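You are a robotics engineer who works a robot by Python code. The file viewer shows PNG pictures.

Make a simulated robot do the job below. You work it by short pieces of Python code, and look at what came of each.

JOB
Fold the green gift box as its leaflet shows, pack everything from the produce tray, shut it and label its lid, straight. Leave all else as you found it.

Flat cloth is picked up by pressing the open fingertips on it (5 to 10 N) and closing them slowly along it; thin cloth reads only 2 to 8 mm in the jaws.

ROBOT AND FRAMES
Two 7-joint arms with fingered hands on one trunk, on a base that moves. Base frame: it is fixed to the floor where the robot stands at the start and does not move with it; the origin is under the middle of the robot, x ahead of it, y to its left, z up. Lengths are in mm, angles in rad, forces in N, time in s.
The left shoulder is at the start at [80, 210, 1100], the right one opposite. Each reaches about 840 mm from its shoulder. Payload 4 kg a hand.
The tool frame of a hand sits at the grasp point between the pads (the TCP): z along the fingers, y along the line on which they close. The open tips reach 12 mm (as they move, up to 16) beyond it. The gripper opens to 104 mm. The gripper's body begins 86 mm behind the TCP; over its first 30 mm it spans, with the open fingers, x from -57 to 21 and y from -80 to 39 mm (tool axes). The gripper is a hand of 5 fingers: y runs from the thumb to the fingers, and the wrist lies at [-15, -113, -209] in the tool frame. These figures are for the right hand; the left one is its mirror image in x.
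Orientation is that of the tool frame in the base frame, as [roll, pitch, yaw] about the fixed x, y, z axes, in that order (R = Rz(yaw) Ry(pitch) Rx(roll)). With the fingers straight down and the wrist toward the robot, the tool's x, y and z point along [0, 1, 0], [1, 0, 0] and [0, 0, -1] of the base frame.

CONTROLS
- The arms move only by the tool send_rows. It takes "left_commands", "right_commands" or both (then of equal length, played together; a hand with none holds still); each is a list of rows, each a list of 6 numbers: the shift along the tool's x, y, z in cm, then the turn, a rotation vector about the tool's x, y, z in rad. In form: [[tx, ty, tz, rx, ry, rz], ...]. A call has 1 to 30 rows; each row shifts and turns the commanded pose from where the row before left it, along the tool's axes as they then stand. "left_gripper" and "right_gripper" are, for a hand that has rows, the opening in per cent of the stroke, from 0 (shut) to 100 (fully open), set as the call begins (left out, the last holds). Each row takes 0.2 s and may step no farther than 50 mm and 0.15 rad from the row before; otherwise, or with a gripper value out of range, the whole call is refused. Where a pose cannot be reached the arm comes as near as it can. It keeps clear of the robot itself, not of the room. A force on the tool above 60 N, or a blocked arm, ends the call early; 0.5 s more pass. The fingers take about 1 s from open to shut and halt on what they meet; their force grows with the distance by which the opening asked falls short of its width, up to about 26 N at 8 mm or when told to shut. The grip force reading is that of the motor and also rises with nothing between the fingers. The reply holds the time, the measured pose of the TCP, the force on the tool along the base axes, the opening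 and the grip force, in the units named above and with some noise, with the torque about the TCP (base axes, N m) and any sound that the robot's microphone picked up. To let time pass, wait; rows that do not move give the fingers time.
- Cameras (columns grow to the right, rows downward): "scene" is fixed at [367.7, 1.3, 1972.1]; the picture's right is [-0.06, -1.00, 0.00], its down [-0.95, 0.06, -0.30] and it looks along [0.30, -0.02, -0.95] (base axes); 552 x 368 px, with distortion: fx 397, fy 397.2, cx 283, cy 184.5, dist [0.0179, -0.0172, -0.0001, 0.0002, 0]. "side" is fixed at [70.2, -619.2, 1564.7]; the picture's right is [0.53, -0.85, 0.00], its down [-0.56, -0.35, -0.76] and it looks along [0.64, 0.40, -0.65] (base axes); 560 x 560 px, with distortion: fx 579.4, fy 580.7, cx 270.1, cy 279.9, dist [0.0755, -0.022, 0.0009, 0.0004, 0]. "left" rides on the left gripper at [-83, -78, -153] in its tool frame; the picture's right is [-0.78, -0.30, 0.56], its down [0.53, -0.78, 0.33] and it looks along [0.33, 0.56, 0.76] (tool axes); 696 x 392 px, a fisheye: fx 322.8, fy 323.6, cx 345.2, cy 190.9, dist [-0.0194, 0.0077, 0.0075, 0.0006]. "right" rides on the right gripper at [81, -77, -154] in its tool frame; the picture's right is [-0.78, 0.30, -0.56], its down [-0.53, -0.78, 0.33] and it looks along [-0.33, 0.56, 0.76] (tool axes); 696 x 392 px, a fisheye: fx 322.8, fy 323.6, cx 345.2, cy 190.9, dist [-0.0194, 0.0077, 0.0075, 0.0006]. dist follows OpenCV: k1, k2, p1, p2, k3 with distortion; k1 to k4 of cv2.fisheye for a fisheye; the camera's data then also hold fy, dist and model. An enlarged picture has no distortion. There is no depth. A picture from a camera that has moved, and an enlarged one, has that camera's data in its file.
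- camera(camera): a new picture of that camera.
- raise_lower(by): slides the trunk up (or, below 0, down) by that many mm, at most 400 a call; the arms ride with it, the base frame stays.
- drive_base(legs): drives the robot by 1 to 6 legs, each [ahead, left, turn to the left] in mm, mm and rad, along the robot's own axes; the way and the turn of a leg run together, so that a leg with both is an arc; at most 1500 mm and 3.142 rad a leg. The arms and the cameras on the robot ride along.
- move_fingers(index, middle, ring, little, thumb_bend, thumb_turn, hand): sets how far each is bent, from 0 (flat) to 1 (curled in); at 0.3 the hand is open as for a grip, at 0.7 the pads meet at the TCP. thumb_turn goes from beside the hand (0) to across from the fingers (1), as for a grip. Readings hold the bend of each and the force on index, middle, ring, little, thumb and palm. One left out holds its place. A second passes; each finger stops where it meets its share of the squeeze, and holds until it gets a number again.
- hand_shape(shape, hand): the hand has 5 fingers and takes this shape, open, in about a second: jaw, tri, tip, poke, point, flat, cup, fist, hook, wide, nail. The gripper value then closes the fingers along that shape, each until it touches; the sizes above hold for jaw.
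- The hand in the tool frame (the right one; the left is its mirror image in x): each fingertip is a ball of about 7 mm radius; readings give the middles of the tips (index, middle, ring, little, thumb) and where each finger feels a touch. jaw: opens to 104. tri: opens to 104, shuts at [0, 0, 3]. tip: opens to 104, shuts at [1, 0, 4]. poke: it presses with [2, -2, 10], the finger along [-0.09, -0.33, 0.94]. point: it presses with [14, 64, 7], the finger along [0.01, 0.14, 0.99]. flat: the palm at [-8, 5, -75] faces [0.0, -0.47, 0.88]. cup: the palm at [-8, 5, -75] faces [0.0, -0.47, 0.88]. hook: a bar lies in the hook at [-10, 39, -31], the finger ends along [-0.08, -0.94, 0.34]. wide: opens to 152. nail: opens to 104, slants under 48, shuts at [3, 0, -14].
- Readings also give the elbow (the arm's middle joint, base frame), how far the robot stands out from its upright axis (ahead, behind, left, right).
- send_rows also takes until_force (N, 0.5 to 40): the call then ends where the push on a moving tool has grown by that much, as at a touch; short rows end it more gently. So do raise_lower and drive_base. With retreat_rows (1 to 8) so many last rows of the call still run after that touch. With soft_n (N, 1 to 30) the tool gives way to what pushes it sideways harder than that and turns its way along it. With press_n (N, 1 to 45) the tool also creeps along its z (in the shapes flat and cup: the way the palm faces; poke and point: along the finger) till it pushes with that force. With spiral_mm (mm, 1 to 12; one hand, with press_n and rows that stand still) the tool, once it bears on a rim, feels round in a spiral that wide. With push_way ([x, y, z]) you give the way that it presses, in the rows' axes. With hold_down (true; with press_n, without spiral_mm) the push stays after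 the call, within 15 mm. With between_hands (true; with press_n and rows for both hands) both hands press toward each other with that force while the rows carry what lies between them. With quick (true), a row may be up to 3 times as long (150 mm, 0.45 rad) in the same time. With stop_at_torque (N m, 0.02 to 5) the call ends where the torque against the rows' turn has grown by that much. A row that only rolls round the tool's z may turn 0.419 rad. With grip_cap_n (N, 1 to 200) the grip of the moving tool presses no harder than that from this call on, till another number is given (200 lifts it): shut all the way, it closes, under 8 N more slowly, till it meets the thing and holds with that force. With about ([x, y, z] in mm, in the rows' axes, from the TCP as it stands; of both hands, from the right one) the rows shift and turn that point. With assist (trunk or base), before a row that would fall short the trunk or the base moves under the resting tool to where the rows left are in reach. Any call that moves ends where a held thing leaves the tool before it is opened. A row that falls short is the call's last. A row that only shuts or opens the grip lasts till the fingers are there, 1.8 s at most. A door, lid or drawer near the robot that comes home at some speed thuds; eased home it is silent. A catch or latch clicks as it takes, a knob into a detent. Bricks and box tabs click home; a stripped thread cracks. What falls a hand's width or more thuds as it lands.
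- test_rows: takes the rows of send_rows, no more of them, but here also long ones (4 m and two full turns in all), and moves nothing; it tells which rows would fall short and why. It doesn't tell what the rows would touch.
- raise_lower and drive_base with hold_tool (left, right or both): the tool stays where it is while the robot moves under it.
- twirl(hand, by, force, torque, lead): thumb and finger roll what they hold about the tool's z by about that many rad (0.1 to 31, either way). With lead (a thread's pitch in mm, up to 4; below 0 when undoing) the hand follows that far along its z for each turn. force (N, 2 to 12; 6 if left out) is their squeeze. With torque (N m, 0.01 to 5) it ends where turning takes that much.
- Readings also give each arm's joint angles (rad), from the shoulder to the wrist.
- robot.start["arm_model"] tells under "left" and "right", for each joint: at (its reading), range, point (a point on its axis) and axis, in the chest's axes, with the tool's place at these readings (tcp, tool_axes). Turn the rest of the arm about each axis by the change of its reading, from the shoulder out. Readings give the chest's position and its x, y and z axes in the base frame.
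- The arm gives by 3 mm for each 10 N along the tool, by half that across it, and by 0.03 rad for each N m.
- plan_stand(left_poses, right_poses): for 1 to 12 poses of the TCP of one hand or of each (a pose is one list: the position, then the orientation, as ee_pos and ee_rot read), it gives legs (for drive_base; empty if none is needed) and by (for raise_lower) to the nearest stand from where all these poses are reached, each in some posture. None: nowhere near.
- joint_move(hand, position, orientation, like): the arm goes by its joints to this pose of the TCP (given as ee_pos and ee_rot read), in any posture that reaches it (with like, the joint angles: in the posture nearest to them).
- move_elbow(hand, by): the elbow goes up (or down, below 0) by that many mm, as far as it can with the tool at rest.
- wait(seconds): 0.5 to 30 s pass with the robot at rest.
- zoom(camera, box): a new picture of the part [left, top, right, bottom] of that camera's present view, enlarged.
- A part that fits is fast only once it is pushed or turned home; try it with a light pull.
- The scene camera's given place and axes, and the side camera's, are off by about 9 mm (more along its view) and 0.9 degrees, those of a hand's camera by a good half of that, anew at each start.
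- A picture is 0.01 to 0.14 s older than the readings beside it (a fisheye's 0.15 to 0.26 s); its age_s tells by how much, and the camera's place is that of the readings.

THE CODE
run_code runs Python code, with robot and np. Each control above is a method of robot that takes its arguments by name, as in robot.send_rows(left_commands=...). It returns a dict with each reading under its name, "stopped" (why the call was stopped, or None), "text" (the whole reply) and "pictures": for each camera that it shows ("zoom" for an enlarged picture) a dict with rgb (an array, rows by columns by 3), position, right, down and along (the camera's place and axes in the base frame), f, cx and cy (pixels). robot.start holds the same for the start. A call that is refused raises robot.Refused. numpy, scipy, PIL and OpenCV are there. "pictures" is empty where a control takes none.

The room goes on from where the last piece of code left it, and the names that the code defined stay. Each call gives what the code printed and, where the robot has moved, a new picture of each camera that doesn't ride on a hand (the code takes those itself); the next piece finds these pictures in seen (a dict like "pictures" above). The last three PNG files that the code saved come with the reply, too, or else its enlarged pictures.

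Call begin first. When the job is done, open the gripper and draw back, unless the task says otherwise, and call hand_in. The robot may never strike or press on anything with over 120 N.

Request:
begin()

```text
The code runs in /workdir/runs/start0.
time: 0.0
left_ee_pos: [537.4, -34.1, 1041.6]
left_ee_rot: [-3.14, -0.001, 1.571]
left_wrist_force: [-0.3, 0.4, 0.5]
left_ft_torque: [0.0, 0.02, 0.01]
left_gripper_width: 103.8
left_gripper_force: 0.1
left_shape: jaw
left_bend: [0.3, 0.3, 0.3, 0.3, 0.3, 0.97]
left_finger forces: [0.0, 0.0, 0.0, 0.0, 0.1, 0.1]
left_fingertips: [[-5.5, 57.5, 2.6], [11.1, 58.8, 3.6], [27.8, 59.6, 0.3], [43.1, 57.0, -18.7], [0.2, -59.3, 2.5]]
left_joint angles: [-0.63, 1.236, 0.063, 1.388, -0.449, -2.012, 0.272]
left_elbow: [301.7, 46.8, 982.9]
right_ee_pos: [361.2, -495.6, 1016.1]
right_ee_rot: [-3.14, 0.0, 1.572]
right_wrist_force: [-0.2, 0.8, 0.3]
right_ft_torque: [-0.01, 0.01, 0.05]
right_gripper_width: 103.6
right_gripper_force: 0.1
right_shape: jaw
right_bend: [0.3, 0.3, 0.3, 0.3, 0.3, 0.97]
right_finger forces: [0.2, 0.0, 0.0, 0.0, 0.0, 0.1]
right_fingertips: [[5.8, 58.2, 2.8], [-10.8, 59.3, 4.4], [-28.0, 59.0, -0.1], [-43.1, 57.6, -18.4], [0.4, -59.1, 2.5]]
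right_joint angles: [1.41, 1.141, -0.433, 1.714, 1.157, -2.014, -0.197]
right_elbow: [116.2, -472.7, 958.6]
trunk travel left (down, up): [-475.0, 365.0]
robot x, y, heading: [-0.4, -0.0, 0.001]
stands out: [612.0, 270.0, 298.0, 557.0]
chest position: [2.5, -1.6, 1099.7]
chest axes: [[1.0, 0.0, -0.0022], [0.0, 1.0, 0.0019], [0.0022, -0.0019, 1.0]]
at 0 s; pictures: scene, side
```

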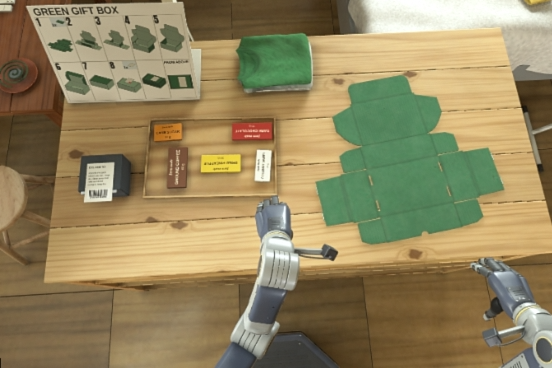

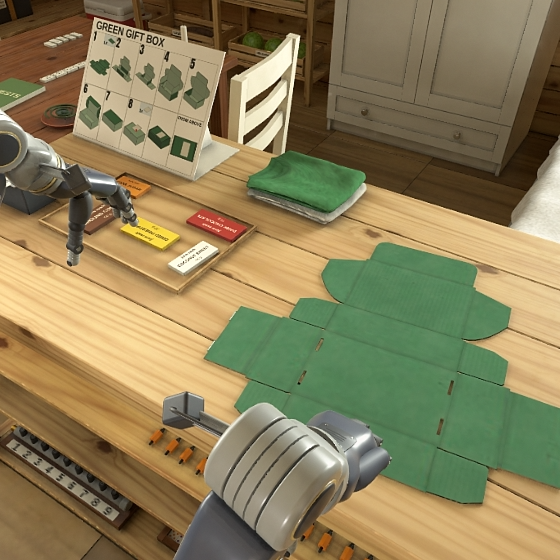

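```python
print(robot.start.keys())
from PIL import Image
r=robot.zoom(camera="side", box=[70,10,240,180])
Image.fromarray(r['pictures']['zoom']['rgb']).save('a.png')
r=robot.zoom(camera="scene", box=[20,0,210,110])
Image.fromarray(r['pictures']['zoom']['rgb']).save('b.png')
r=robot.zoom(camera="scene", box=[300,60,520,260])
Image.fromarray(r['pictures']['zoom']['rgb']).save('c.png')
print(r['text'])
print({k:v for k,v in r['pictures']['zoom'].items() if k!='rgb'})
print(robot.start['arm_model'])
```

```text
dict_keys(['stopped', 'text', 'time', 'left_ee_pos', 'left_ee_rot', 'left_wrist_force', 'left_ft_torque', 'left_gripper_width', 'left_gripper_force', 'left_shape', 'left_bend', 'left_finger forces', 'left_fingertips', 'left_joint angles', 'left_elbow', 'right_ee_pos', 'right_ee_rot', 'right_wrist_force', 'right_ft_torque', 'right_gripper_width', 'right_gripper_force', 'right_shape', 'right_bend', 'right_finger forces', 'right_fingertips', 'right_joint angles', 'right_elbow', 'trunk travel left (down, up)', 'robot x, y, heading', 'stands out', 'chest position', 'chest axes', 'pictures', 'arm_model'])
1.86 times; it has an f, cx and cy of its own
{'position': array([3.6770e+02, 1.3000e+00, 1.9721e+03]), 'right': array([-0.0643, -0.9979,  0.    ]), 'down': array([-0.9504,  0.0612, -0.3049]), 'along': array([ 0.3043, -0.0196, -0.9524]), 'f': 740.4, 'cx': 40.1, 'cy': 231.5, 'age_s': 0.099}
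{'left': {'at': [-0.63094, 1.23534, 0.06336, 1.38736, -0.44838, -2.01306, 0.27192], 'range': [[-1.8675, 1.8675], [-1.15192, 2.16421], [-2.56563, 2.56563], [0.03491, 2.56563], [-2.86234, 2.86234], [-2.00713, 2.00713], [-3.00197, 3.00197]], 'point': [[77.4, 212.2, 69.9], [77.5, 212.1, -0.1], [146.2, 161.9, -29.5], [300.5, 47.6, -116.9], [328.3, 35.0, -23.7], [417.0, -14.0, 153.3], [459.3, -14.1, 97.6]], 'axis': [[-0.0022, 0.0019, 1.0], [-0.5899, -0.8075, 0.0002], [-0.7632, 0.5576, 0.3264], [-0.572, -0.8181, 0.0601], [-0.4347, 0.2402, -0.8679], [-0.2139, -0.9637, -0.1596], [-0.6045, 0.0023, 0.7966]], 'slides': [False, False, False, False, False, False, False], 'tcp': [531.2, -29.6, -55.5], 'tool_axes': [[0.0001, 1.0, -0.0028], [1.0, 0.0, 0.0034], [0.0034, -0.0028, -1.0]]}, 'right': {'at': [1.4104, 1.14057, -0.43302, 1.71391, 1.15646, -2.01341, -0.1967], 'range': [[-1.8675, 1.8675], [-1.15192, 2.16421], [-2.56563, 2.56563], [0.03491, 2.56563], [-2.86234, 2.86234], [-2.00713, 2.00713], [-3.00197, 3.00197]], 'point': [[77.4, -207.8, 70.7], [77.5, -207.9, 0.7], [90.7, -288.7, -36.7], [111.9, -471.2, -140.4], [150.6, -469.3, -50.3], [241.8, -504.8, 128.7], [284.1, -504.9, 72.9]], 'axis': [[0.0022, -0.0019, -1.0], [-0.9872, -0.1596, -0.0019], [0.146, -0.898, -0.415], [-0.869, -0.3169, 0.38], [0.4471, -0.174, 0.8774], [-0.1558, -0.981, -0.1152], [0.6044, -0.0025, -0.7967]], 'slides': [False, False, False, False, False, False, False], 'tcp': [355.9, -490.4, -80.2], 'tool_axes': [[0.0002, 1.0, -0.003], [1.0, -0.0002, 0.0033], [0.0033, -0.003, -1.0]]}}
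at 0 s; pictures: a.png, b.png, c.png
```

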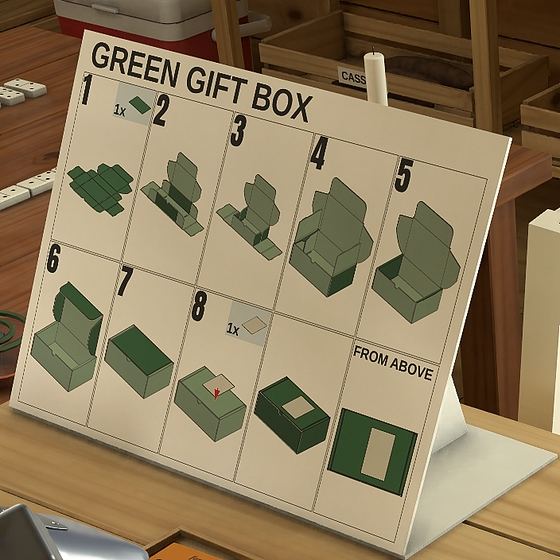

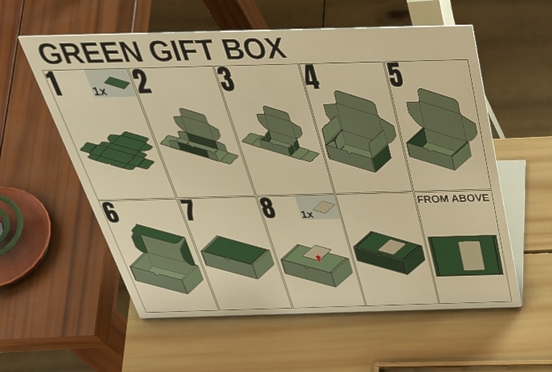

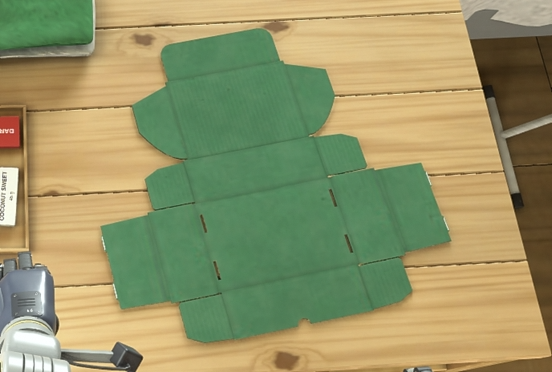

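```python
def Z(cam,box,name):
    r=robot.zoom(camera=cam, box=box)
    p=r['pictures']['zoom']
    Image.fromarray(p['rgb']).save(name)
    return p
p=Z('side',[85,30,165,110],'a.png')
p=Z('side',[145,45,225,125],'b.png')
p=Z('side',[75,80,155,160],'c.png')
print(p['rgb'].shape,p['f'])
```

```text
(560, 560, 3) 4095.1
at 0 s; pictures: a.png, b.png, c.png
```

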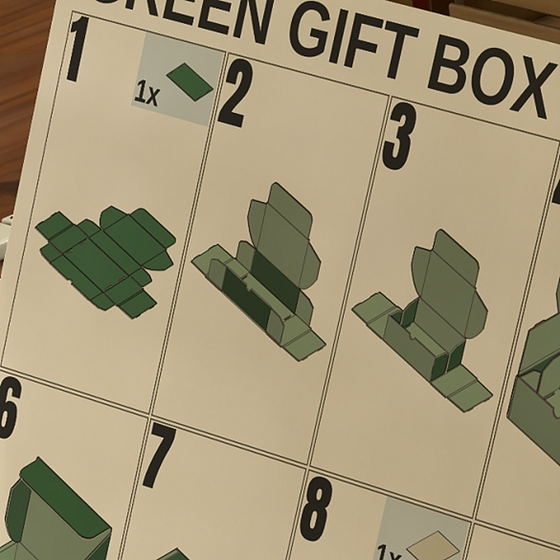

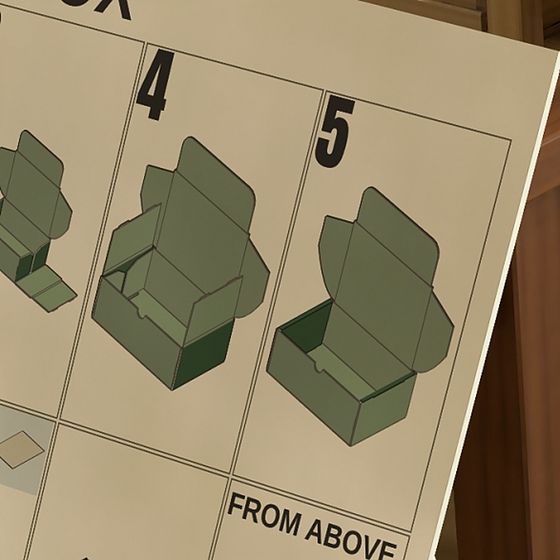

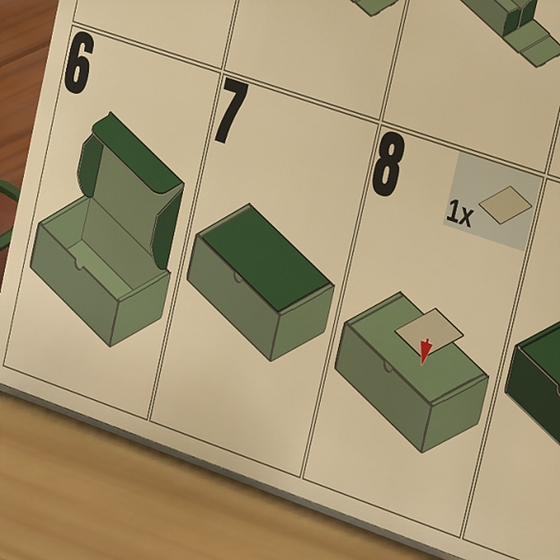

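```python
p=Z('side',[130,90,210,170],'a.png')
p=Z('scene',[135,110,285,210],'b.png')
p=Z('scene',[60,140,160,210],'c.png')
print(p['rgb'].shape,p['f'])
```

```text
(372, 552, 3) 2113.5
at 0 s; pictures: a.png, b.png, c.png
```

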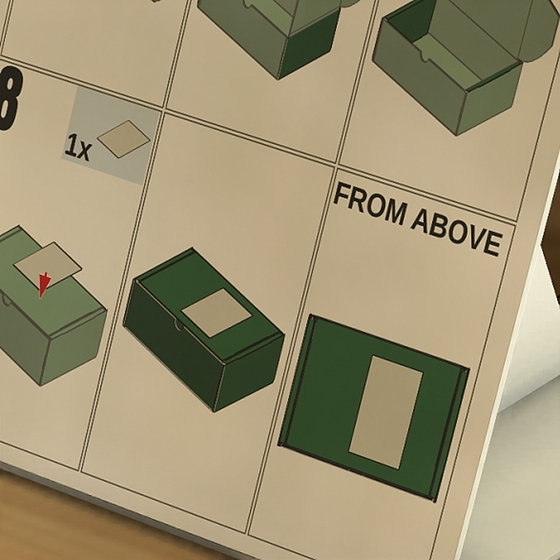

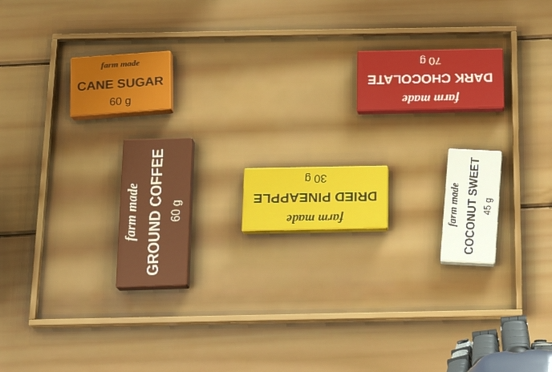

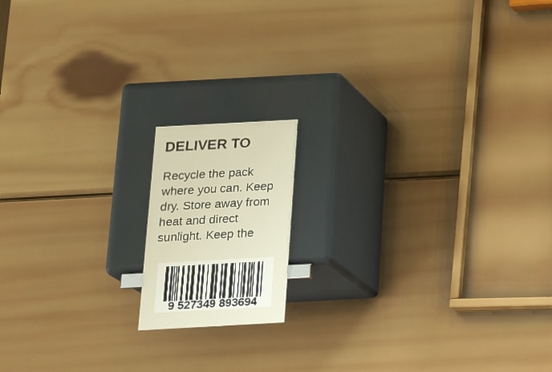

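```python
import cv2
from scipy.spatial.transform import Rotation as Rot
for c in ['scene','side']:
    print({k:v for k,v in robot.start['pictures'][c].items() if k!='rgb'})
def cam(c,name=None):
    r=robot.camera(camera=c)
    p=r['pictures'][c]
    if name: Image.fromarray(p['rgb']).save(name)
    return p
pl=cam('left','a.png'); pr=cam('right','b.png')
print({k:v for k,v in pl.items() if k!='rgb'})
p=Z('side',[190,230,560,520],'c.png')
print({k:v for k,v in p.items() if k!='rgb'})
```

```text
{'position': array([3.6770e+02, 1.3000e+00, 1.9721e+03]), 'right': array([-0.0643, -0.9979,  0.    ]), 'down': array([-0.9504,  0.0612, -0.3049]), 'along': array([ 0.3043, -0.0196, -0.9524]), 'f': 397.0, 'cx': 283.0, 'cy': 184.5, 'fy': 397.2, 'dist': array([ 0.0179, -0.0172, -0.0001,  0.0002,  0.    ]), 'model': 'radial', 'age_s': 0.099}
{'position': array([  70.2, -619.2, 1564.7]), 'right': array([ 0.5284, -0.849 ,  0.    ]), 'down': array([-0.556 , -0.3461, -0.7557]), 'along': array([ 0.6416,  0.3993, -0.6549]), 'f': 579.4, 'cx': 270.1, 'cy': 279.9, 'fy': 580.7, 'dist': array([ 0.0755, -0.022 ,  0.0009,  0.0004,  0.    ]), 'model': 'radial', 'age_s': 0.068}
{'position': array([ 456.4, -115.6, 1195.3]), 'right': array([-0.2959, -0.7762, -0.5567]), 'down': array([-0.7773,  0.5345, -0.332 ]), 'along': array([ 0.5552,  0.3344, -0.7614]), 'f': 322.8, 'cx': 345.2, 'cy': 190.9, 'fy': 323.6, 'dist': array([-0.0194,  0.0077,  0.0075,  0.0006]), 'model': 'fisheye', 'age_s': 0.18}
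{'position': array([  70.2, -619.2, 1564.7]), 'right': array([ 0.5284, -0.849 ,  0.    ]), 'down': array([-0.556 , -0.3461, -0.7557]), 'along': array([ 0.6416,  0.3993, -0.6549]), 'f': 889.5, 'cx': 122.6, 'cy': 136.7, 'age_s': 0.068}
at 0 s; pictures: a.png, b.png, c.png
```

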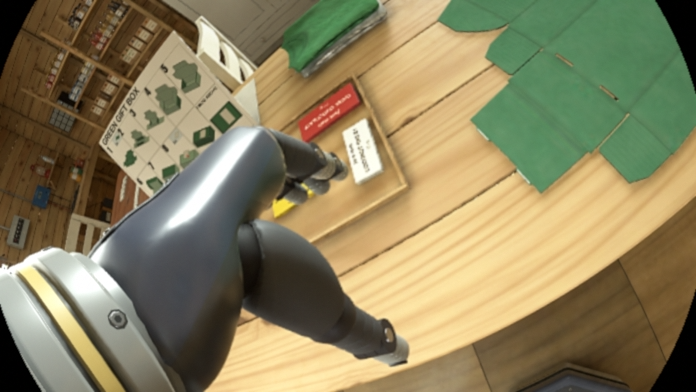

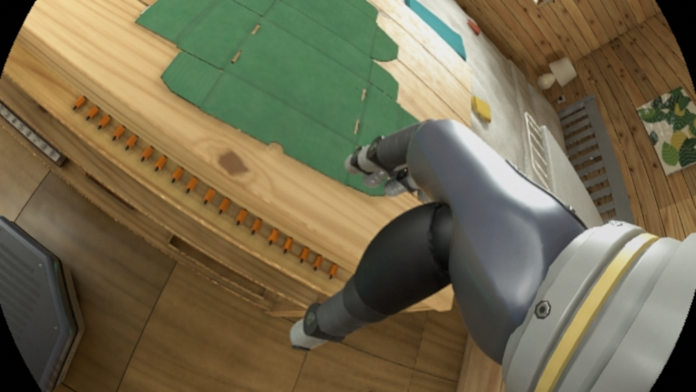

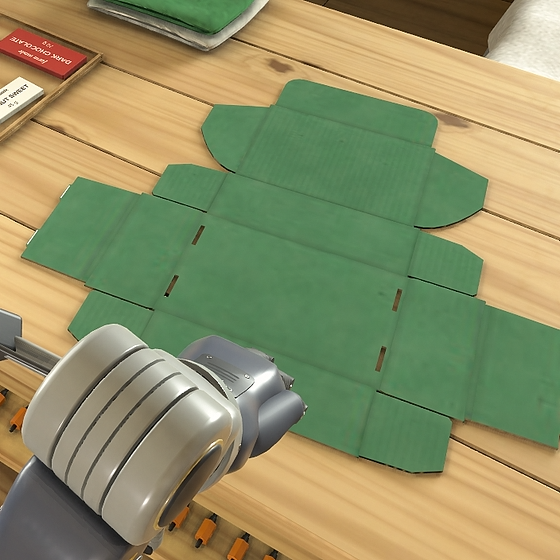

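```python
def axes(p): return np.array([p['right'],p['down'],p['along']])
def ray(p,u,v):
    fx=p['f']; fy=p.get('fy',fx)
    K=np.array([[fx,0,p['cx']],[0,fy,p['cy']],[0,0,1.]])
    pt=np.array([[[u,v]]],float)
    m=p.get('model')
    if m=='fisheye': n=cv2.fisheye.undistortPoints(pt,K,np.array(p['dist'],float))[0,0]
    elif m=='radial': n=cv2.undistortPoints(pt,K,np.array(p['dist'],float))[0,0]
    else: n=np.array([(u-p['cx'])/fx,(v-p['cy'])/fy])
    d=axes(p).T@np.array([n[0],n[1],1.]); return np.array(p['position'],float),d/np.linalg.norm(d)
def proj(p,X):
    X=np.atleast_2d(np.array(X,float))
    c=(X-p['position'])@axes(p).T
    fx=p['f']; fy=p.get('fy',fx); m=p.get('model')
    if m=='fisheye':
        r=np.hypot(c[:,0],c[:,1]); th=np.arctan2(r,c[:,2]); k=p['dist']
        td=th*(1+k[0]*th**2+k[1]*th**4+k[2]*th**6+k[3]*th**8)
        x=td*c[:,0]/np.maximum(r,1e-9); y=td*c[:,1]/np.maximum(r,1e-9)
    else:
        x=c[:,0]/c[:,2]; y=c[:,1]/c[:,2]
        if m=='radial':
            k1,k2,p1,p2,k3=p['dist']; r2=x*x+y*y; s=1+k1*r2+k2*r2**2+k3*r2**3
            x,y=x*s+2*p1*x*y+p2*(r2+2*x*x), y*s+p1*(r2+2*y*y)+2*p2*x*y
    return np.stack([fx*x+p['cx'],fy*y+p['cy']],1)
def onz(p,u,v,z):
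    o,d=ray(p,u,v); return o+d*(z-o[2])/d[2]
def tri(*obs):
    A=np.zeros((3,3)); b=np.zeros(3); rs=[]
    for p,u,v in obs:
        o,d=ray(p,u,v); M=np.eye(3)-np.outer(d,d); A+=M; b+=M@o; rs.append((o,M))
    X=np.linalg.solve(A,b); return X,[round(float(np.linalg.norm(M@(X-o))),1) for o,M in rs]
np.set_printoptions(precision=1,suppress=True,linewidth=160)
def up(p,name,s=2):
    im=Image.fromarray(p['rgb']); im.resize((im.width*s,im.height*s),Image.LANCZOS).save(name)
pS=Z('scene',[300,60,520,260],'a.png'); up(pS,'a.png')
pD=p; up(pD,'b.png')
```

```text
at 0 s; pictures: a.png, b.png
```

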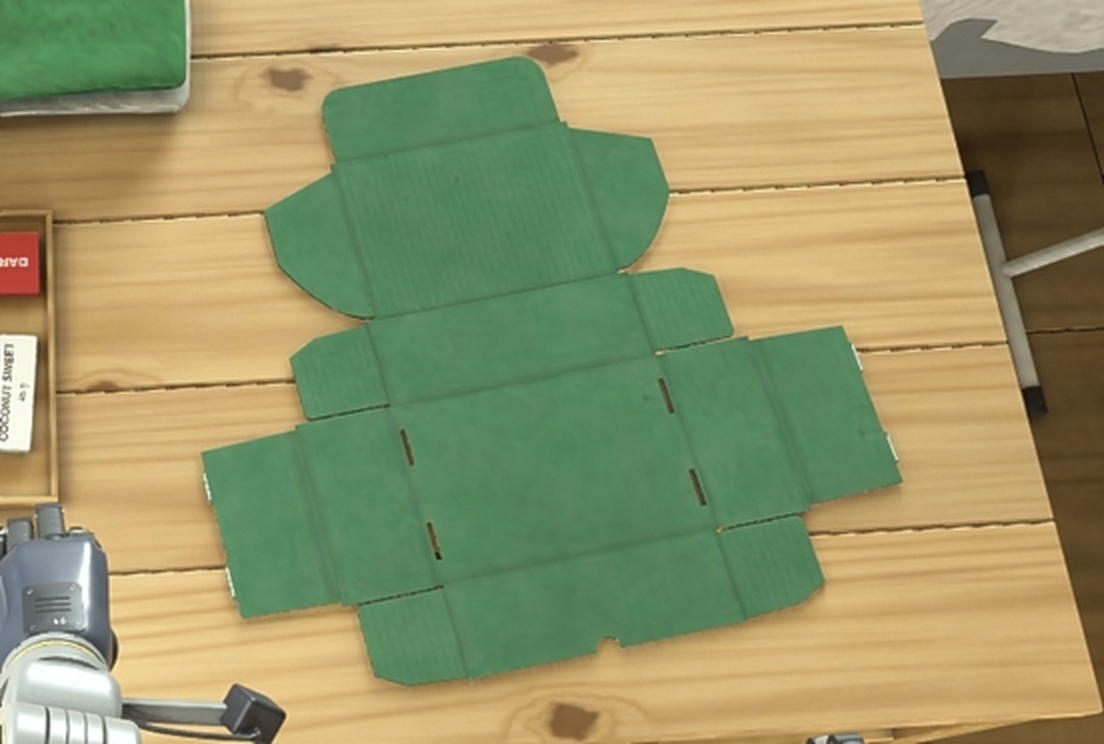

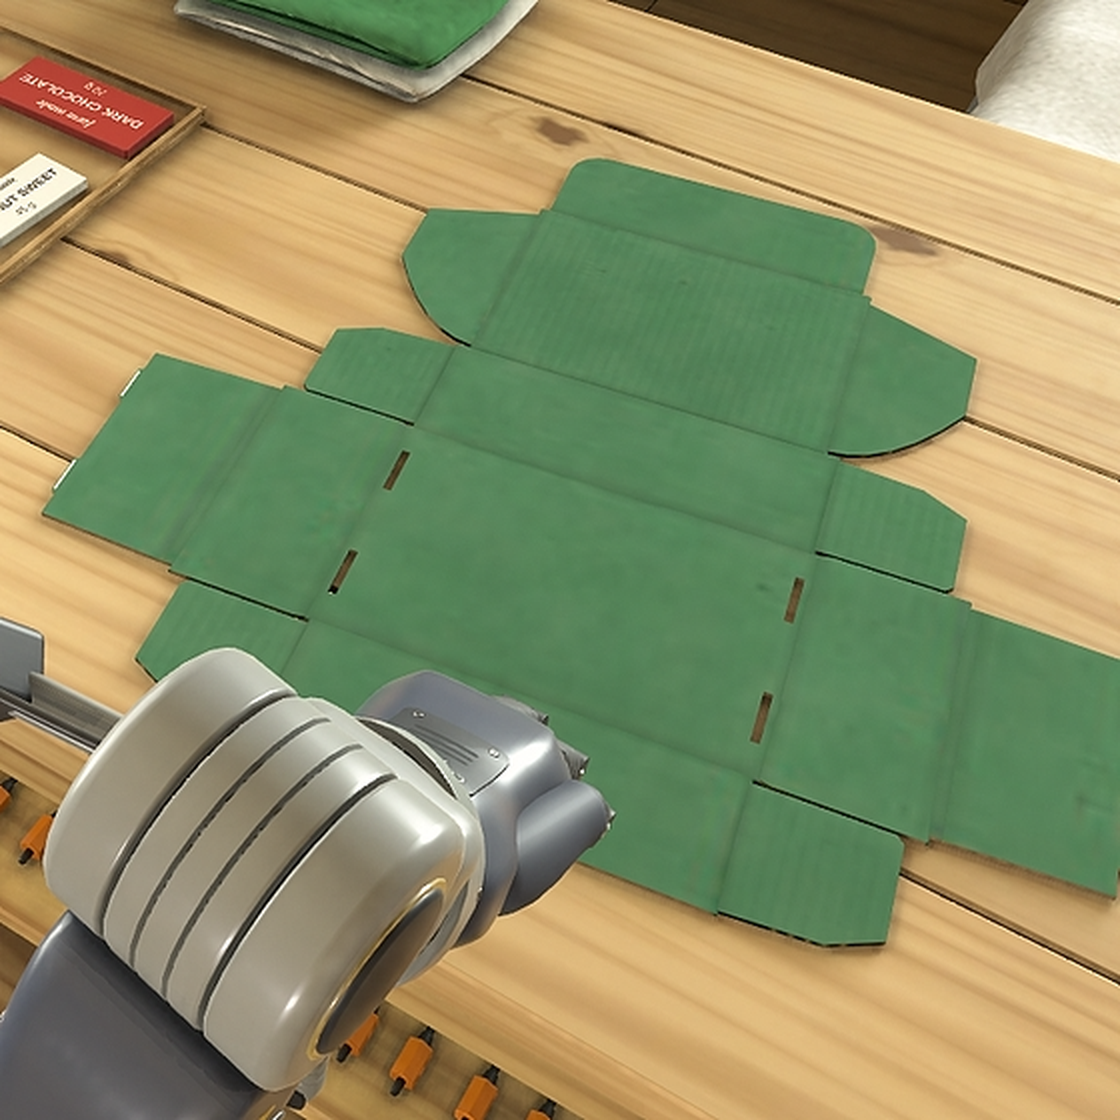

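```python
def h(p,u,v,s=2): return (p,(u+.5)/s-.5,(v+.5)/s-.5)
pts={'slotLB':((407,447),(397,469)),'slotLF':((434,540),(343,571)),'slotRB':((666,395),(795,599)),'slotRF':((698,487),(761,717)),
'innerL_b':((202,452),(156,353)),'innerL_f':((243,618),(42,515)),'wingL':((265,212),(428,209)),'wingR':((652,138),(976,359)),
'lidL':((331,165),(541,209)),'lidR':((566,122),(871,297)),'FRear':((824,580),(887,942)),'FRtop':((744,619),(718,912)),'baseBL':((390,406),(414,424)),'baseBR':((657,353),(816,552)),'baseFR':((718,530),(752,781)),'baseFL':((443,586),(308,619))}
for k,(a,b) in pts.items():
    print(k,*tri(h(pS,*a),h(pD,*b)))
print(tri((pl,563,61),h(pS,407,447),h(pD,397,469)))
print(tri((pl,610,93),(pr,236,56)))
```

```text
slotLB [ 750.9 -304.8  762.1] [0.2, 0.2]
slotLF [ 666.5 -316.1  760.5] [1.6, 1.6]
slotRB [ 789.  -542.4  751.8] [1.9, 1.9]
slotRF [ 703.1 -553.9  750.5] [0.7, 0.7]
innerL_b [ 754.3 -126.6  768.9] [1.8, 1.8]
innerL_f [ 607.1 -146.7  766.3] [3.8, 3.8]
wingL [ 981.  -205.5  766.3] [0.5, 0.5]
wingR [1042.6 -577.   753.6] [3.3, 3.3]
lidL [1027.4 -272.   762.3] [1.3, 1.3]
lidR [1064.  -499.7  755.3] [3.9, 3.9]
FRear [ 617.6 -650.9  738.9] [1.0, 1.0]
FRtop [ 587.8 -574.6  741. ] [0.5, 0.5]
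baseBL [ 789.7 -295.4  762.1] [0.4, 0.4]
baseBR [ 828.5 -541.4  752.9] [2.0, 2.0]
baseFR [ 663.9 -563.8  748.9] [0.1, 0.1]
baseFL [ 625.6 -317.4  762. ] [2.4, 2.4]
(array([ 722.8, -317.7,  802.1]), [25.1, 27.7, 4.8])
(array([ 607.4, -330.3,  843.6]), [1.8, 1.8])
at 0 s; pictures: none, as the robot has not moved
```

```python
S={'last':robot.start}
def upd(r):
    S['last']={**S['last'],**r}; return r
def pose(hand,r=None):
    r=r or S['last']
    return np.array(r[hand+'_ee_pos'],float), Rot.from_euler('xyz',r[hand+'_ee_rot']).as_matrix()
R0=np.array([[0,1,0],[1,0,0],[0,0,-1.]])  # columns: tool x,y,z in base
def Rz(a): return Rot.from_euler('z',a,degrees=True).as_matrix()
def Ry(a): return Rot.from_euler('y',a,degrees=True).as_matrix()
def Rx(a): return Rot.from_euler('x',a,degrees=True).as_matrix()
def interp(P0,R0_,P1,R1,n):
    rv=Rot.from_matrix(R0_.T@R1).as_rotvec()
    return [(P0+(P1-P0)*i/n, R0_@Rot.from_rotvec(rv*i/n).as_matrix()) for i in range(1,n+1)]
def nsteps(P0,Ra,P1,Rb,step,astep):
    return max(1,int(np.ceil(np.linalg.norm(P1-P0)/step-1e-6)),int(np.ceil(Rot.from_matrix(Ra.T@Rb).magnitude()/astep-1e-6)))
def torows(P,R,seq):
    rows=[]
    for P1,R1 in seq:
        t=R.T@(P1-P)/10; rv=Rot.from_matrix(R.T@R1).as_rotvec()
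        rows.append([float(x) for x in (*t,*rv)]); P,R=P1,R1
    return rows
def show(r,hands=('left','right')):
    for hd in hands:
        if hd+'_ee_pos' in r:
            print(hd[0],'pos',r[hd+'_ee_pos'],'rot',r[hd+'_ee_rot'],'F',r[hd+'_wrist_force'],'w',r[hd+'_gripper_width'],'ff',r.get(hd+'_finger forces'))
    if r.get('stopped'): print('STOPPED:',r['stopped'])
def path(hand,wps,step=30,astep=0.12,start=None):
    P,R=start or pose(hand); seq=[]; Pa,Ra=P,R
    for w in wps:
        P1=np.array(w[0],float); R1=w[1] if w[1] is not None else Ra
        seq+=interp(Pa,Ra,P1,R1,nsteps(Pa,Ra,P1,R1,step,astep)); Pa,Ra=P1,R1
    return torows(P,R,seq)
def run(hand,rows,grip=None,quiet=False,**kw):
    for i in range(0,len(rows),30):
        a={hand+'_commands':rows[i:i+30],**kw}
        if grip is not None and i==0: a[hand+'_gripper']=grip
        r=upd(robot.send_rows(**a))
        if r['stopped']: break
    if not quiet: show(r,(hand,))
    return r
def go(hand,P,R=None,step=30,astep=0.12,**kw):
    return run(hand,path(hand,[(P,R)],step,astep),**kw)
def test(hand,wps):
    rows=path(hand,wps,step=200,astep=0.6)
    r=robot.test_rows(**{hand+'_commands':rows}); print(r['text']); return r
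print(robot.start['text'][-600:])
test('left',[([600,-150,1000],R0)])
test('right',[([560,-560,1000],R0)])
```

```text
gripper_force: 0.1
right_shape: jaw
right_bend: [0.3, 0.3, 0.3, 0.3, 0.3, 0.97]
right_finger forces: [0.2, 0.0, 0.0, 0.0, 0.0, 0.1]
right_fingertips: [[5.8, 58.2, 2.8], [-10.8, 59.3, 4.4], [-28.0, 59.0, -0.1], [-43.1, 57.6, -18.4], [0.4, -59.1, 2.5]]
right_joint angles: [1.41, 1.141, -0.433, 1.714, 1.157, -2.014, -0.197]
right_elbow: [116.2, -472.7, 958.6]
trunk travel left (down, up): [-475.0, 365.0]
robot x, y, heading: [-0.4, -0.0, 0.001]
stands out: [612.0, 270.0, 298.0, 557.0]
chest position: [2.5, -1.6, 1099.7]
chest axes: [[1.0, 0.0, -0.0022], [0.0, 1.0, 0.0019], [0.0022, -0.0019, 1.0]]
every row is in reach
left fingertips at the last pose, as now bent (base frame): [[655.0, -154.0, 998.0], [656.0, -137.0, 997.0], [657.0, -120.0, 1001.0], [654.0, -105.0, 1020.0], [538.0, -148.0, 999.0]]
every row is in reach
right fingertips at the last pose, as now bent (base frame): [[616.0, -552.0, 998.0], [617.0, -569.0, 997.0], [617.0, -586.0, 1001.0], [615.0, -601.0, 1020.0], [499.0, -558.0, 999.0]]
at 0 s; pictures: scene, side
```

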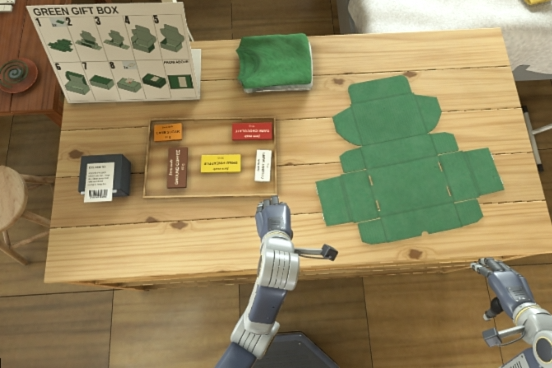

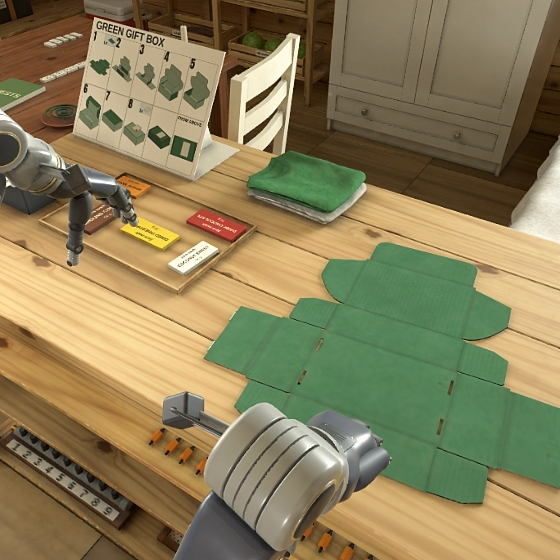

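```python
views=[('l0',pl),('r0',pr)]
go('left',[600,-150,1000],R0)
go('right',[560,-560,1000],R0)
robot.wait(seconds=0.5)
pl1=cam('left'); pr1=cam('right'); up(pl1,'a.png'); up(pr1,'b.png')
views+=[('l1',pl1),('r1',pr1)]
st1=dict(S['last'])
```

```text
l pos [598.9, -147.9, 1000.4] rot [-3.14, -0.001, 1.571] F [-0.1, -0.6, 0.3] w 103.8 ff [0.1, 0.0, 0.0, 0.0, 0.0, 0.0]
r pos [557.1, -555.8, 1001.0] rot [-3.14, -0.002, 1.572] F [-0.4, -0.2, 0.4] w 103.9 ff [0.0, 0.1, 0.0, 0.1, 0.1, 0.0]
at 5 s; pictures: scene, side, a.png, b.png
```

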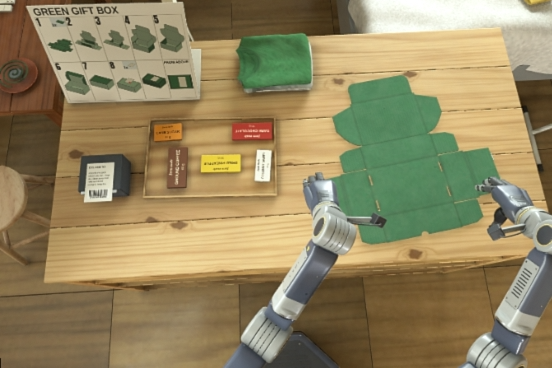

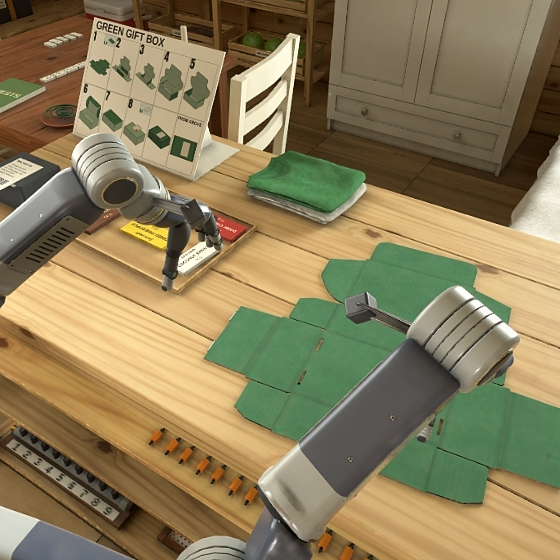

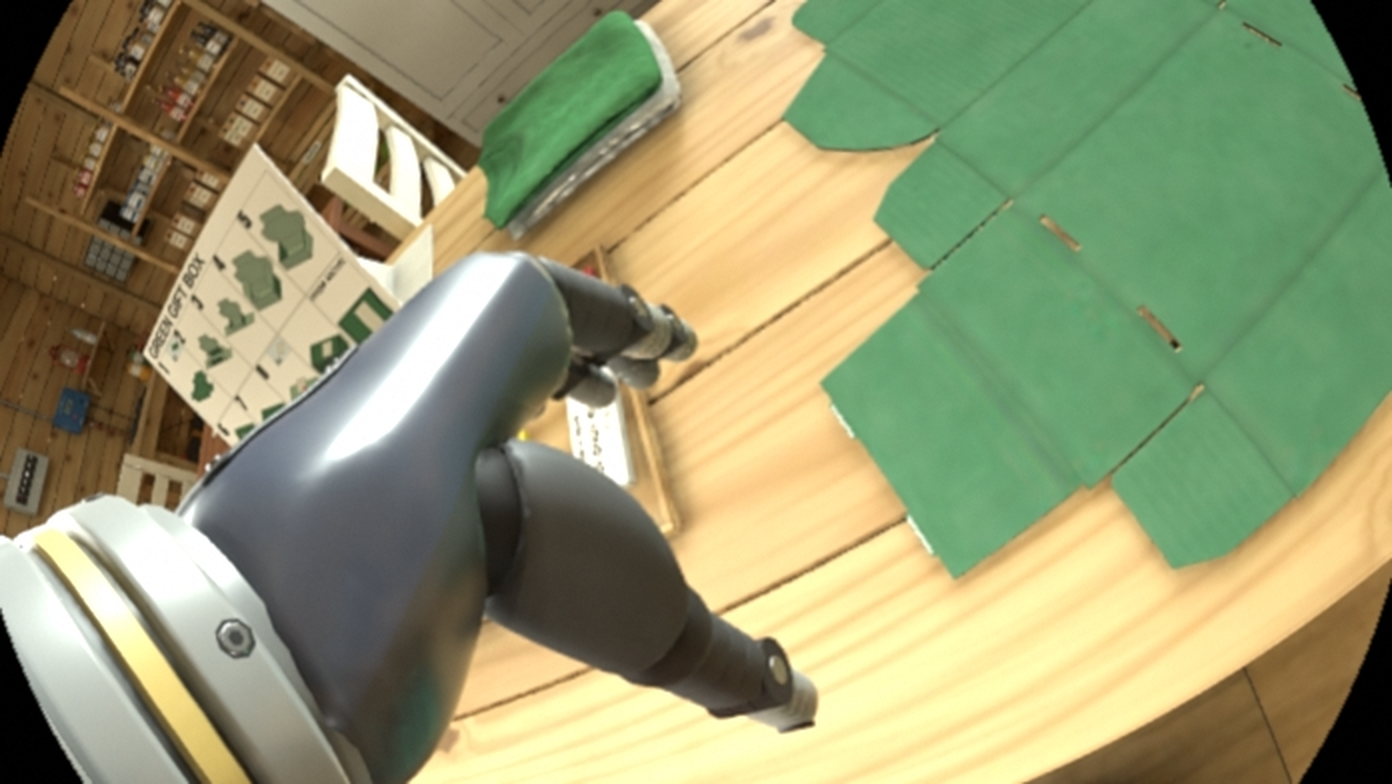

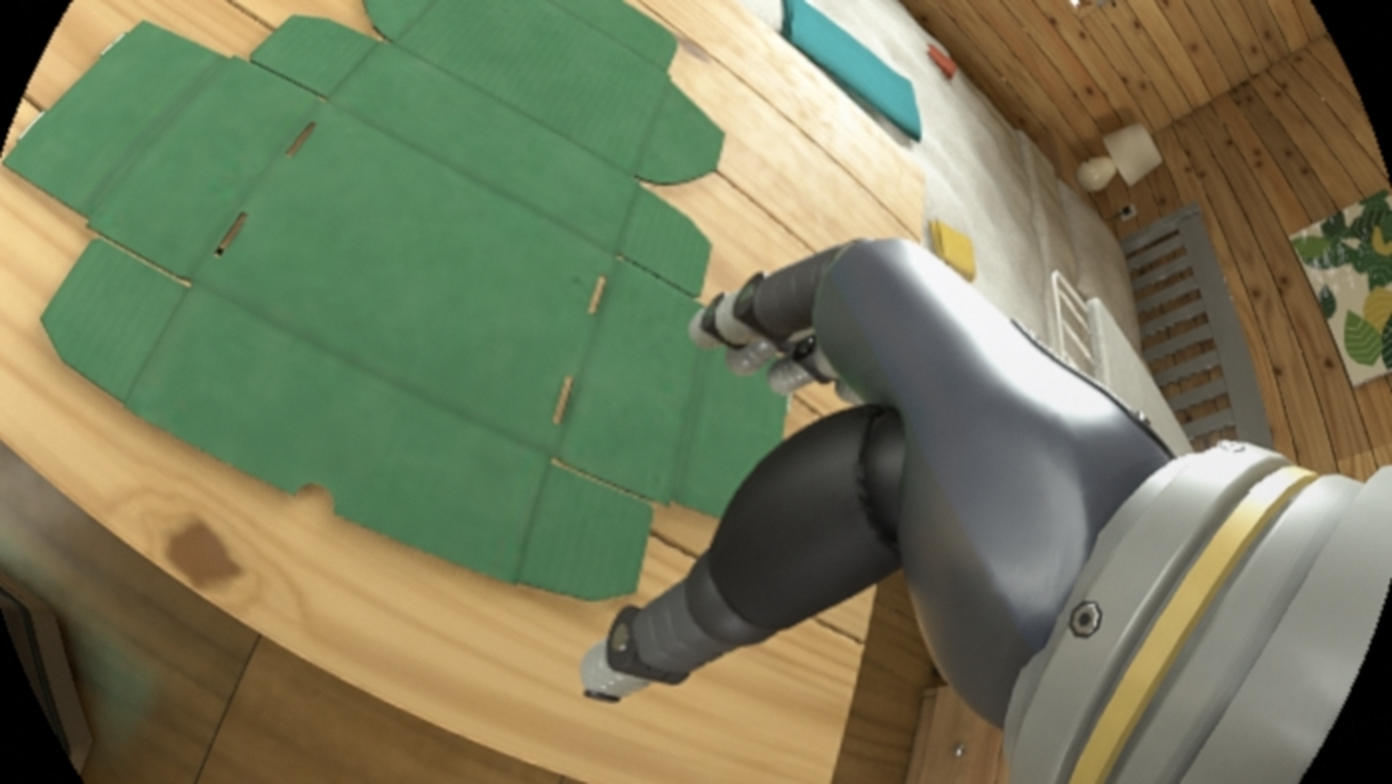

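```python
print(tri(h(pl1,1060,233),h(pr1,301,138)))
print(tri(h(pl1,1159,329),h(pr1,232,233)))
print(tri(h(pl1,1262,35),h(pr1,597,294)))
print(tri(h(pl1,1060,233),(pl,563,61)))
print(tri(h(pr1,301,138),(pr,255,30)))
print(tri(h(pr1,563,400),(pr,357,127)))
print(tri(h(pl1,821,382),h(pr1,143,22)))
print(tri(h(pl1,956,577),h(pr1,3,162)))
for z in (760,800,840):
    print(z,onz(*h(pS,407,447),z),onz(*h(pD,397,469),z),onz(*h(pl1,1060,233),z),onz(*h(pr1,301,138),z))
```

```text
(array([ 691.6, -327. ,  841.7]), [1.6, 1.6])
(array([ 617.2, -337.3,  839.8]), [2.8, 2.8])
(array([ 714.9, -531.1,  848.6]), [1.6, 1.6])
(array([ 705.9, -335.4,  812.4]), [0.2, 0.2])
(array([ 716.6, -310.4,  808.2]), [0.3, 0.3])
(array([ 662. , -548. ,  815.9]), [1.5, 1.5])
(array([ 699.7, -166.4,  837.3]), [0.4, 0.4])
(array([ 568.2, -185. ,  838.1]), [2.0, 2.0])
760 [ 751.8 -305.5  760. ] [ 752.5 -303.8  760. ] [ 734.1 -351.6  760. ] [ 749.2 -287.7  760. ]
800 [ 739.1 -295.3  800. ] [ 718.6 -319.5  800. ] [ 712.4 -339.3  800. ] [ 722.  -306.8  800. ]
840 [ 726.4 -285.2  840. ] [ 684.7 -335.2  840. ] [ 690.7 -327.   840. ] [ 694.7 -326.   840. ]
at 5 s; pictures: none, as the robot has not moved
```

```python
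r=upd(robot.hand_shape(shape='poke',hand='left'))
print(r['left_fingertips'],r['left_bend'])
go('left',[570,-80,900],R0)
up(cam('left'),'a.png')
r=go('left',[570,-80,780],R0,step=4,until_force=2)
print(r['text'])
```

```text
[[-1.9, 4.4, 4.1], [9.6, -3.3, -41.5], [24.3, -7.2, -51.7], [37.3, -9.1, -56.3], [-9.7, -1.5, -38.4]] [0.69, 0.9, 0.93, 0.93, 1.0, 0.95]
l pos [567.4, -78.1, 898.4] rot [-3.14, -0.001, 1.571] F [-0.1, -0.1, -0.4] w 0.0 ff [0.1, 0.1, 0.0, 0.1, 0.0, 0.0]
l pos [569.8, -82.2, 830.8] rot [-3.14, -0.001, 1.571] F [0.3, -1.0, 0.8] w 0.0 ff [1.4, 0.0, 0.1, 0.1, 0.1, 0.0]
STOPPED: stopped in row 20 (left hand): the force on the tool changed by as much as was asked; the commanded pose now lies on the row's line, as far along as the tool got
time: 13.1
left_ee_pos: [569.8, -82.2, 830.8]
left_ee_rot: [-3.14, -0.001, 1.571]
left_wrist_force: [0.3, -1.0, 0.8]
left_ft_torque: [0.0, -0.01, -0.01]
left_gripper_width: 0.0
left_gripper_force: 0.1
left_shape: poke
left_bend: [0.71, 0.93, 0.95, 0.96, 1.0, 1.0]
left_finger forces: [1.4, 0.0, 0.1, 0.1, 0.1, 0.0]
left_fingertips: [[-2.4, 0.4, 2.8], [8.8, -3.7, -46.8], [24.7, -6.7, -54.9], [37.0, -9.1, -60.8], [-5.8, -2.4, -41.7]]
left_touch: [[-5.0, 2.5, 11.0], -, -, -, -]
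left_joint angles: [-0.674, 0.834, 0.068, 1.227, -0.405, -1.504, 0.524]
left_elbow: [240.9, 81.0, 882.7]
right_ee_pos: [557.1, -555.9, 1000.6]
right_ee_rot: [-3.14, -0.002, 1.572]
right_wrist_force: [0.2, 0.6, 0.3]
right_ft_torque: [0.02, 0.0, -0.04]
right_gripper_width: 103.9
right_gripper_force: 0.1
right_shape: jaw
right_bend: [0.3, 0.3, 0.3, 0.3, 0.3, 0.97]
right_finger forces: [0.0, 0.1, 0.1, 0.0, 0.1, 0.0]
right_fingertips: [[5.8, 58.2, 2.8], [-10.8, 59.3, 4.4], [-28.0, 59.0, -0.1], [-43.1, 57.6, -18.4], [0.4, -59.1, 2.5]]
right_joint angles: [1.077, 1.44, -0.703, 0.909, 1.105, -1.517, -0.374]
right_elbow: [207.7, -474.9, 1045.8]
left joints allow a turn about the tool's z of: [2.094, -1.222]
trunk travel left (down, up): [-475.0, 365.0]
robot x, y, heading: [-0.4, -0.0, 0.001]
stands out: [633.0, 270.0, 298.0, 619.0]
chest position: [2.9, -2.4, 1099.3]
chest axes: [[1.0, 0.0, -0.0026], [0.0, 1.0, 0.0022], [0.0026, -0.0022, 1.0]]
stopped in row 20 (left hand): the force on the tool changed by as much as was asked; the commanded pose now lies on the row's line, as far along as the tool got
at 13 s; pictures: scene, side, a.png
```

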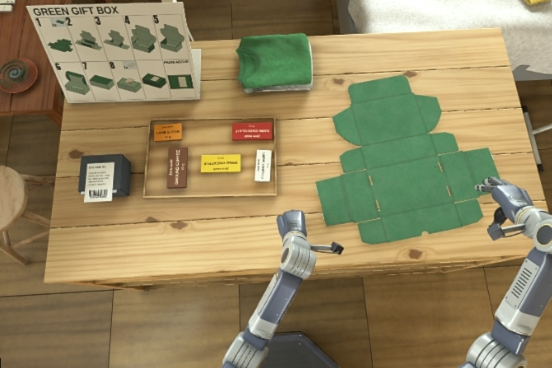

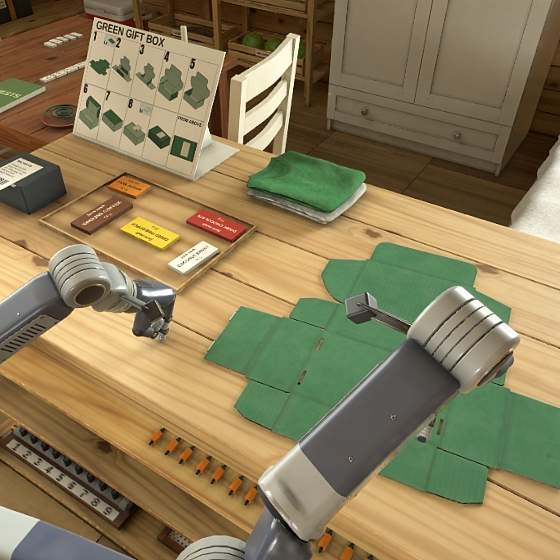

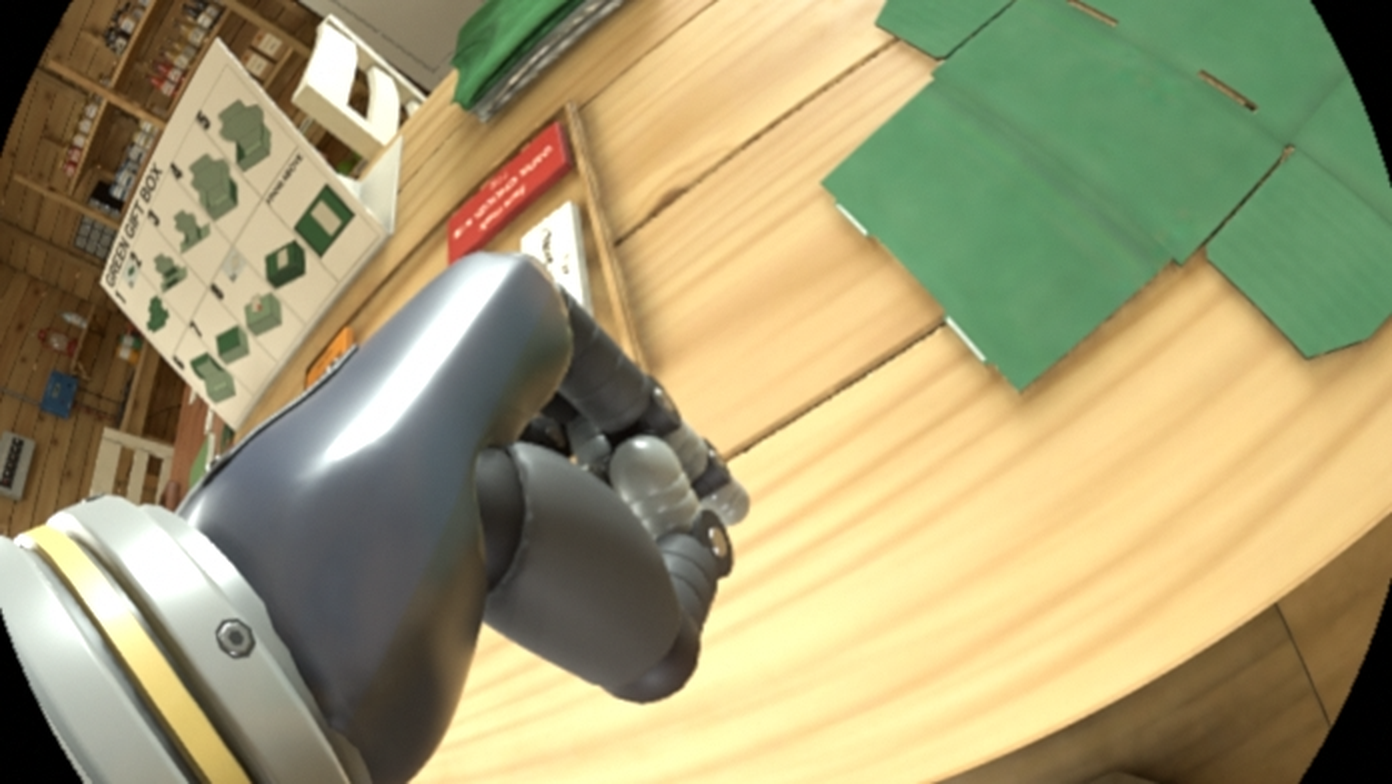

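```python
ZT=820.
def snap(hand,name):
    r=upd(robot.wait(seconds=0.6))
    p=cam(hand); p=dict(p); p['hand']=hand; p['tool']=pose(hand); p['tips']=np.array(S['last'][hand+'_fingertips'])
    views.append((name,p)); return p
def toolfrom(p,hand):
    pass
views=[]
pl['hand']='left'; pl['tool']=pose('left',robot.start); pr['hand']='right'; pr['tool']=pose('right',robot.start)
views+=[('l0',pl),('r0',pr)]
p=snap('left','l2')
print(pose('left')[0])
go('left',[570,-80,900],R0)
print(upd(robot.wait(seconds=1))['left_ee_pos'])
snap('left','l3')
snap('right','r1')
go('right',[600,-520,930],R0); snap('right','r2')
go('right',[600,-520,950],Rz(35)@R0); snap('right','r3')
go('right',[560,-480,980],Rz(-25)@R0); snap('right','r4')
go('right',[560,-600,1000],R0@Rx(15)); snap('right','r5')
go('right',[450,-620,1000],R0); 
go('left',[620,-200,980],R0); snap('left','l4')
go('left',[620,-230,930],Rz(-35)@R0); snap('left','l5')
go('left',[560,-250,1000],Rz(-15)@R0@Rx(15)); snap('left','l6')
go('left',[560,-50,1000],Rz(20)@R0); snap('left','l7')
go('left',[450,0,1000],R0)
```

```text
[569.8 -81.9 830.8]
l pos [570.4, -79.4, 902.9] rot [3.134, -0.001, 1.571] F [0.3, 0.4, 0.4] w 0.0 ff [0.0, 0.0, 0.1, 0.0, 0.1, 0.0]
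[570.7, -79.2, 902.7]
r pos [599.3, -521.6, 929.3] rot [-3.138, -0.002, 1.572] F [0.3, 0.1, 0.1] w 103.9 ff [0.0, 0.0, 0.0, 0.0, 0.0, 0.1]
r pos [600.6, -519.3, 950.6] rot [-3.14, -0.003, 2.173] F [-0.8, 0.1, -0.1] w 103.9 ff [0.1, 0.0, 0.1, 0.0, 0.0, 0.0]
r pos [558.3, -479.9, 979.5] rot [3.134, 0.001, 1.135] F [0.1, 0.2, -0.1] w 103.9 ff [0.0, 0.0, 0.1, 0.0, 0.0, 0.0]
r pos [560.2, -602.1, 1000.2] rot [-2.88, 0.0, 1.573] F [-1.2, -0.2, 1.1] w 103.9 ff [0.0, 0.0, 0.1, 0.0, 0.0, 0.0]
r pos [450.9, -618.8, 999.3] rot [-3.14, -0.003, 1.571] F [0.7, 0.1, 0.3] w 103.9 ff [0.0, 0.0, 0.1, 0.0, 0.0, 0.1]
l pos [619.4, -200.6, 980.6] rot [3.139, 0.003, 1.57] F [-0.6, 0.1, -0.9] w 0.0 ff [0.1, 0.1, 0.0, 0.0, 0.0, 0.1]
l pos [622.0, -231.3, 930.0] rot [-3.14, 0.003, 0.956] F [-0.3, 0.3, -0.5] w 0.0 ff [0.0, 0.0, 0.1, 0.1, 0.0, 0.0]
l pos [588.8, -239.9, 967.8] rot [-2.995, 0.017, 1.156] F [0.1, 0.8, 0.2] w 0.0 ff [0.0, 0.0, 0.0, 0.1, 0.0, 0.0]
l pos [557.3, -49.9, 1001.2] rot [-3.141, 0.0, 1.918] F [0.4, -0.6, 0.3] w 0.0 ff [0.1, 0.0, 0.0, 0.0, 0.0, 0.0]
l pos [449.5, -0.1, 998.4] rot [3.138, -0.001, 1.575] F [-0.3, 1.0, 0.2] w 0.0 ff [0.1, 0.0, 0.0, 0.0, 0.1, 0.0]
at 40 s; pictures: scene, side
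```

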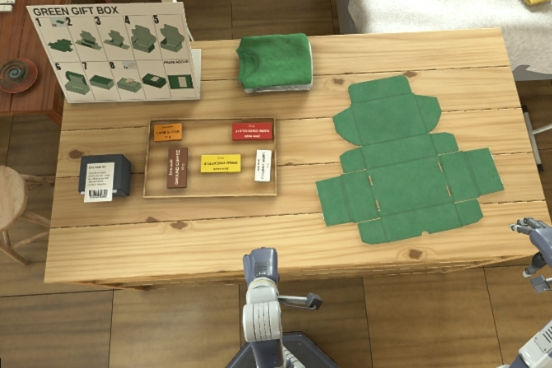

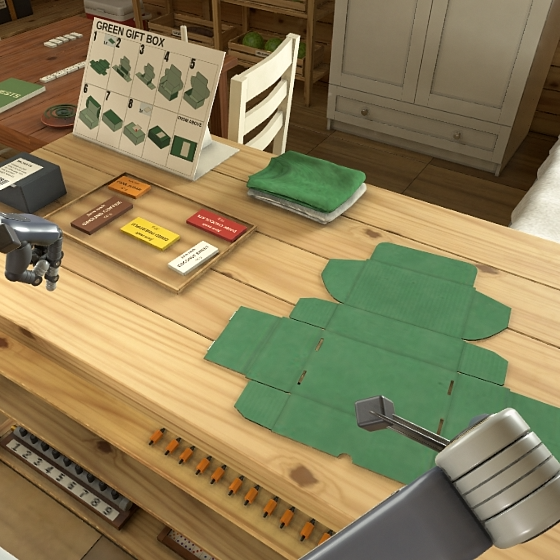

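```python
def ortho(p,z,x0,x1,y0,y1,s=1.0):
    # image: up = +x, left=+y
    xs=np.arange(x1,x0,-1/s); ys=np.arange(y1,y0,-1/s)
    X,Y=np.meshgrid(xs,ys,indexing='ij')
    P=np.stack([X.ravel(),Y.ravel(),np.full(X.size,z)],1)
    uv=proj(p,P).astype(np.float32)
    c=(P-p['position'])@np.array(p['along'])
    uv[c<1]=-10
    return cv2.remap(p['rgb'],uv[:,0].reshape(X.shape),uv[:,1].reshape(X.shape),cv2.INTER_CUBIC)
fS=Z('scene',[300,60,520,260],'z.png'); fD=Z('side',[190,230,560,520],'z.png')
fS2=Z('scene',[40,90,320,290],'z.png'); fD2=Z('side',[0,130,300,430],'z.png')
allv=[('S',fS),('D',fD)]+views
ims=[]
for n,p in allv:
    o=ortho(p,822,440,1120,-780,-60,0.5); cv2.putText(o,n,(5,20),0,0.7,(255,0,0),2); ims.append(o)
while len(ims)%4: ims.append(np.zeros_like(ims[0]))
Image.fromarray(np.vstack([np.hstack(ims[i:i+4]) for i in range(0,len(ims),4)])).save('a.png')
import os; os.remove('z.png')
```

```text
at 40 s; pictures: a.png
```

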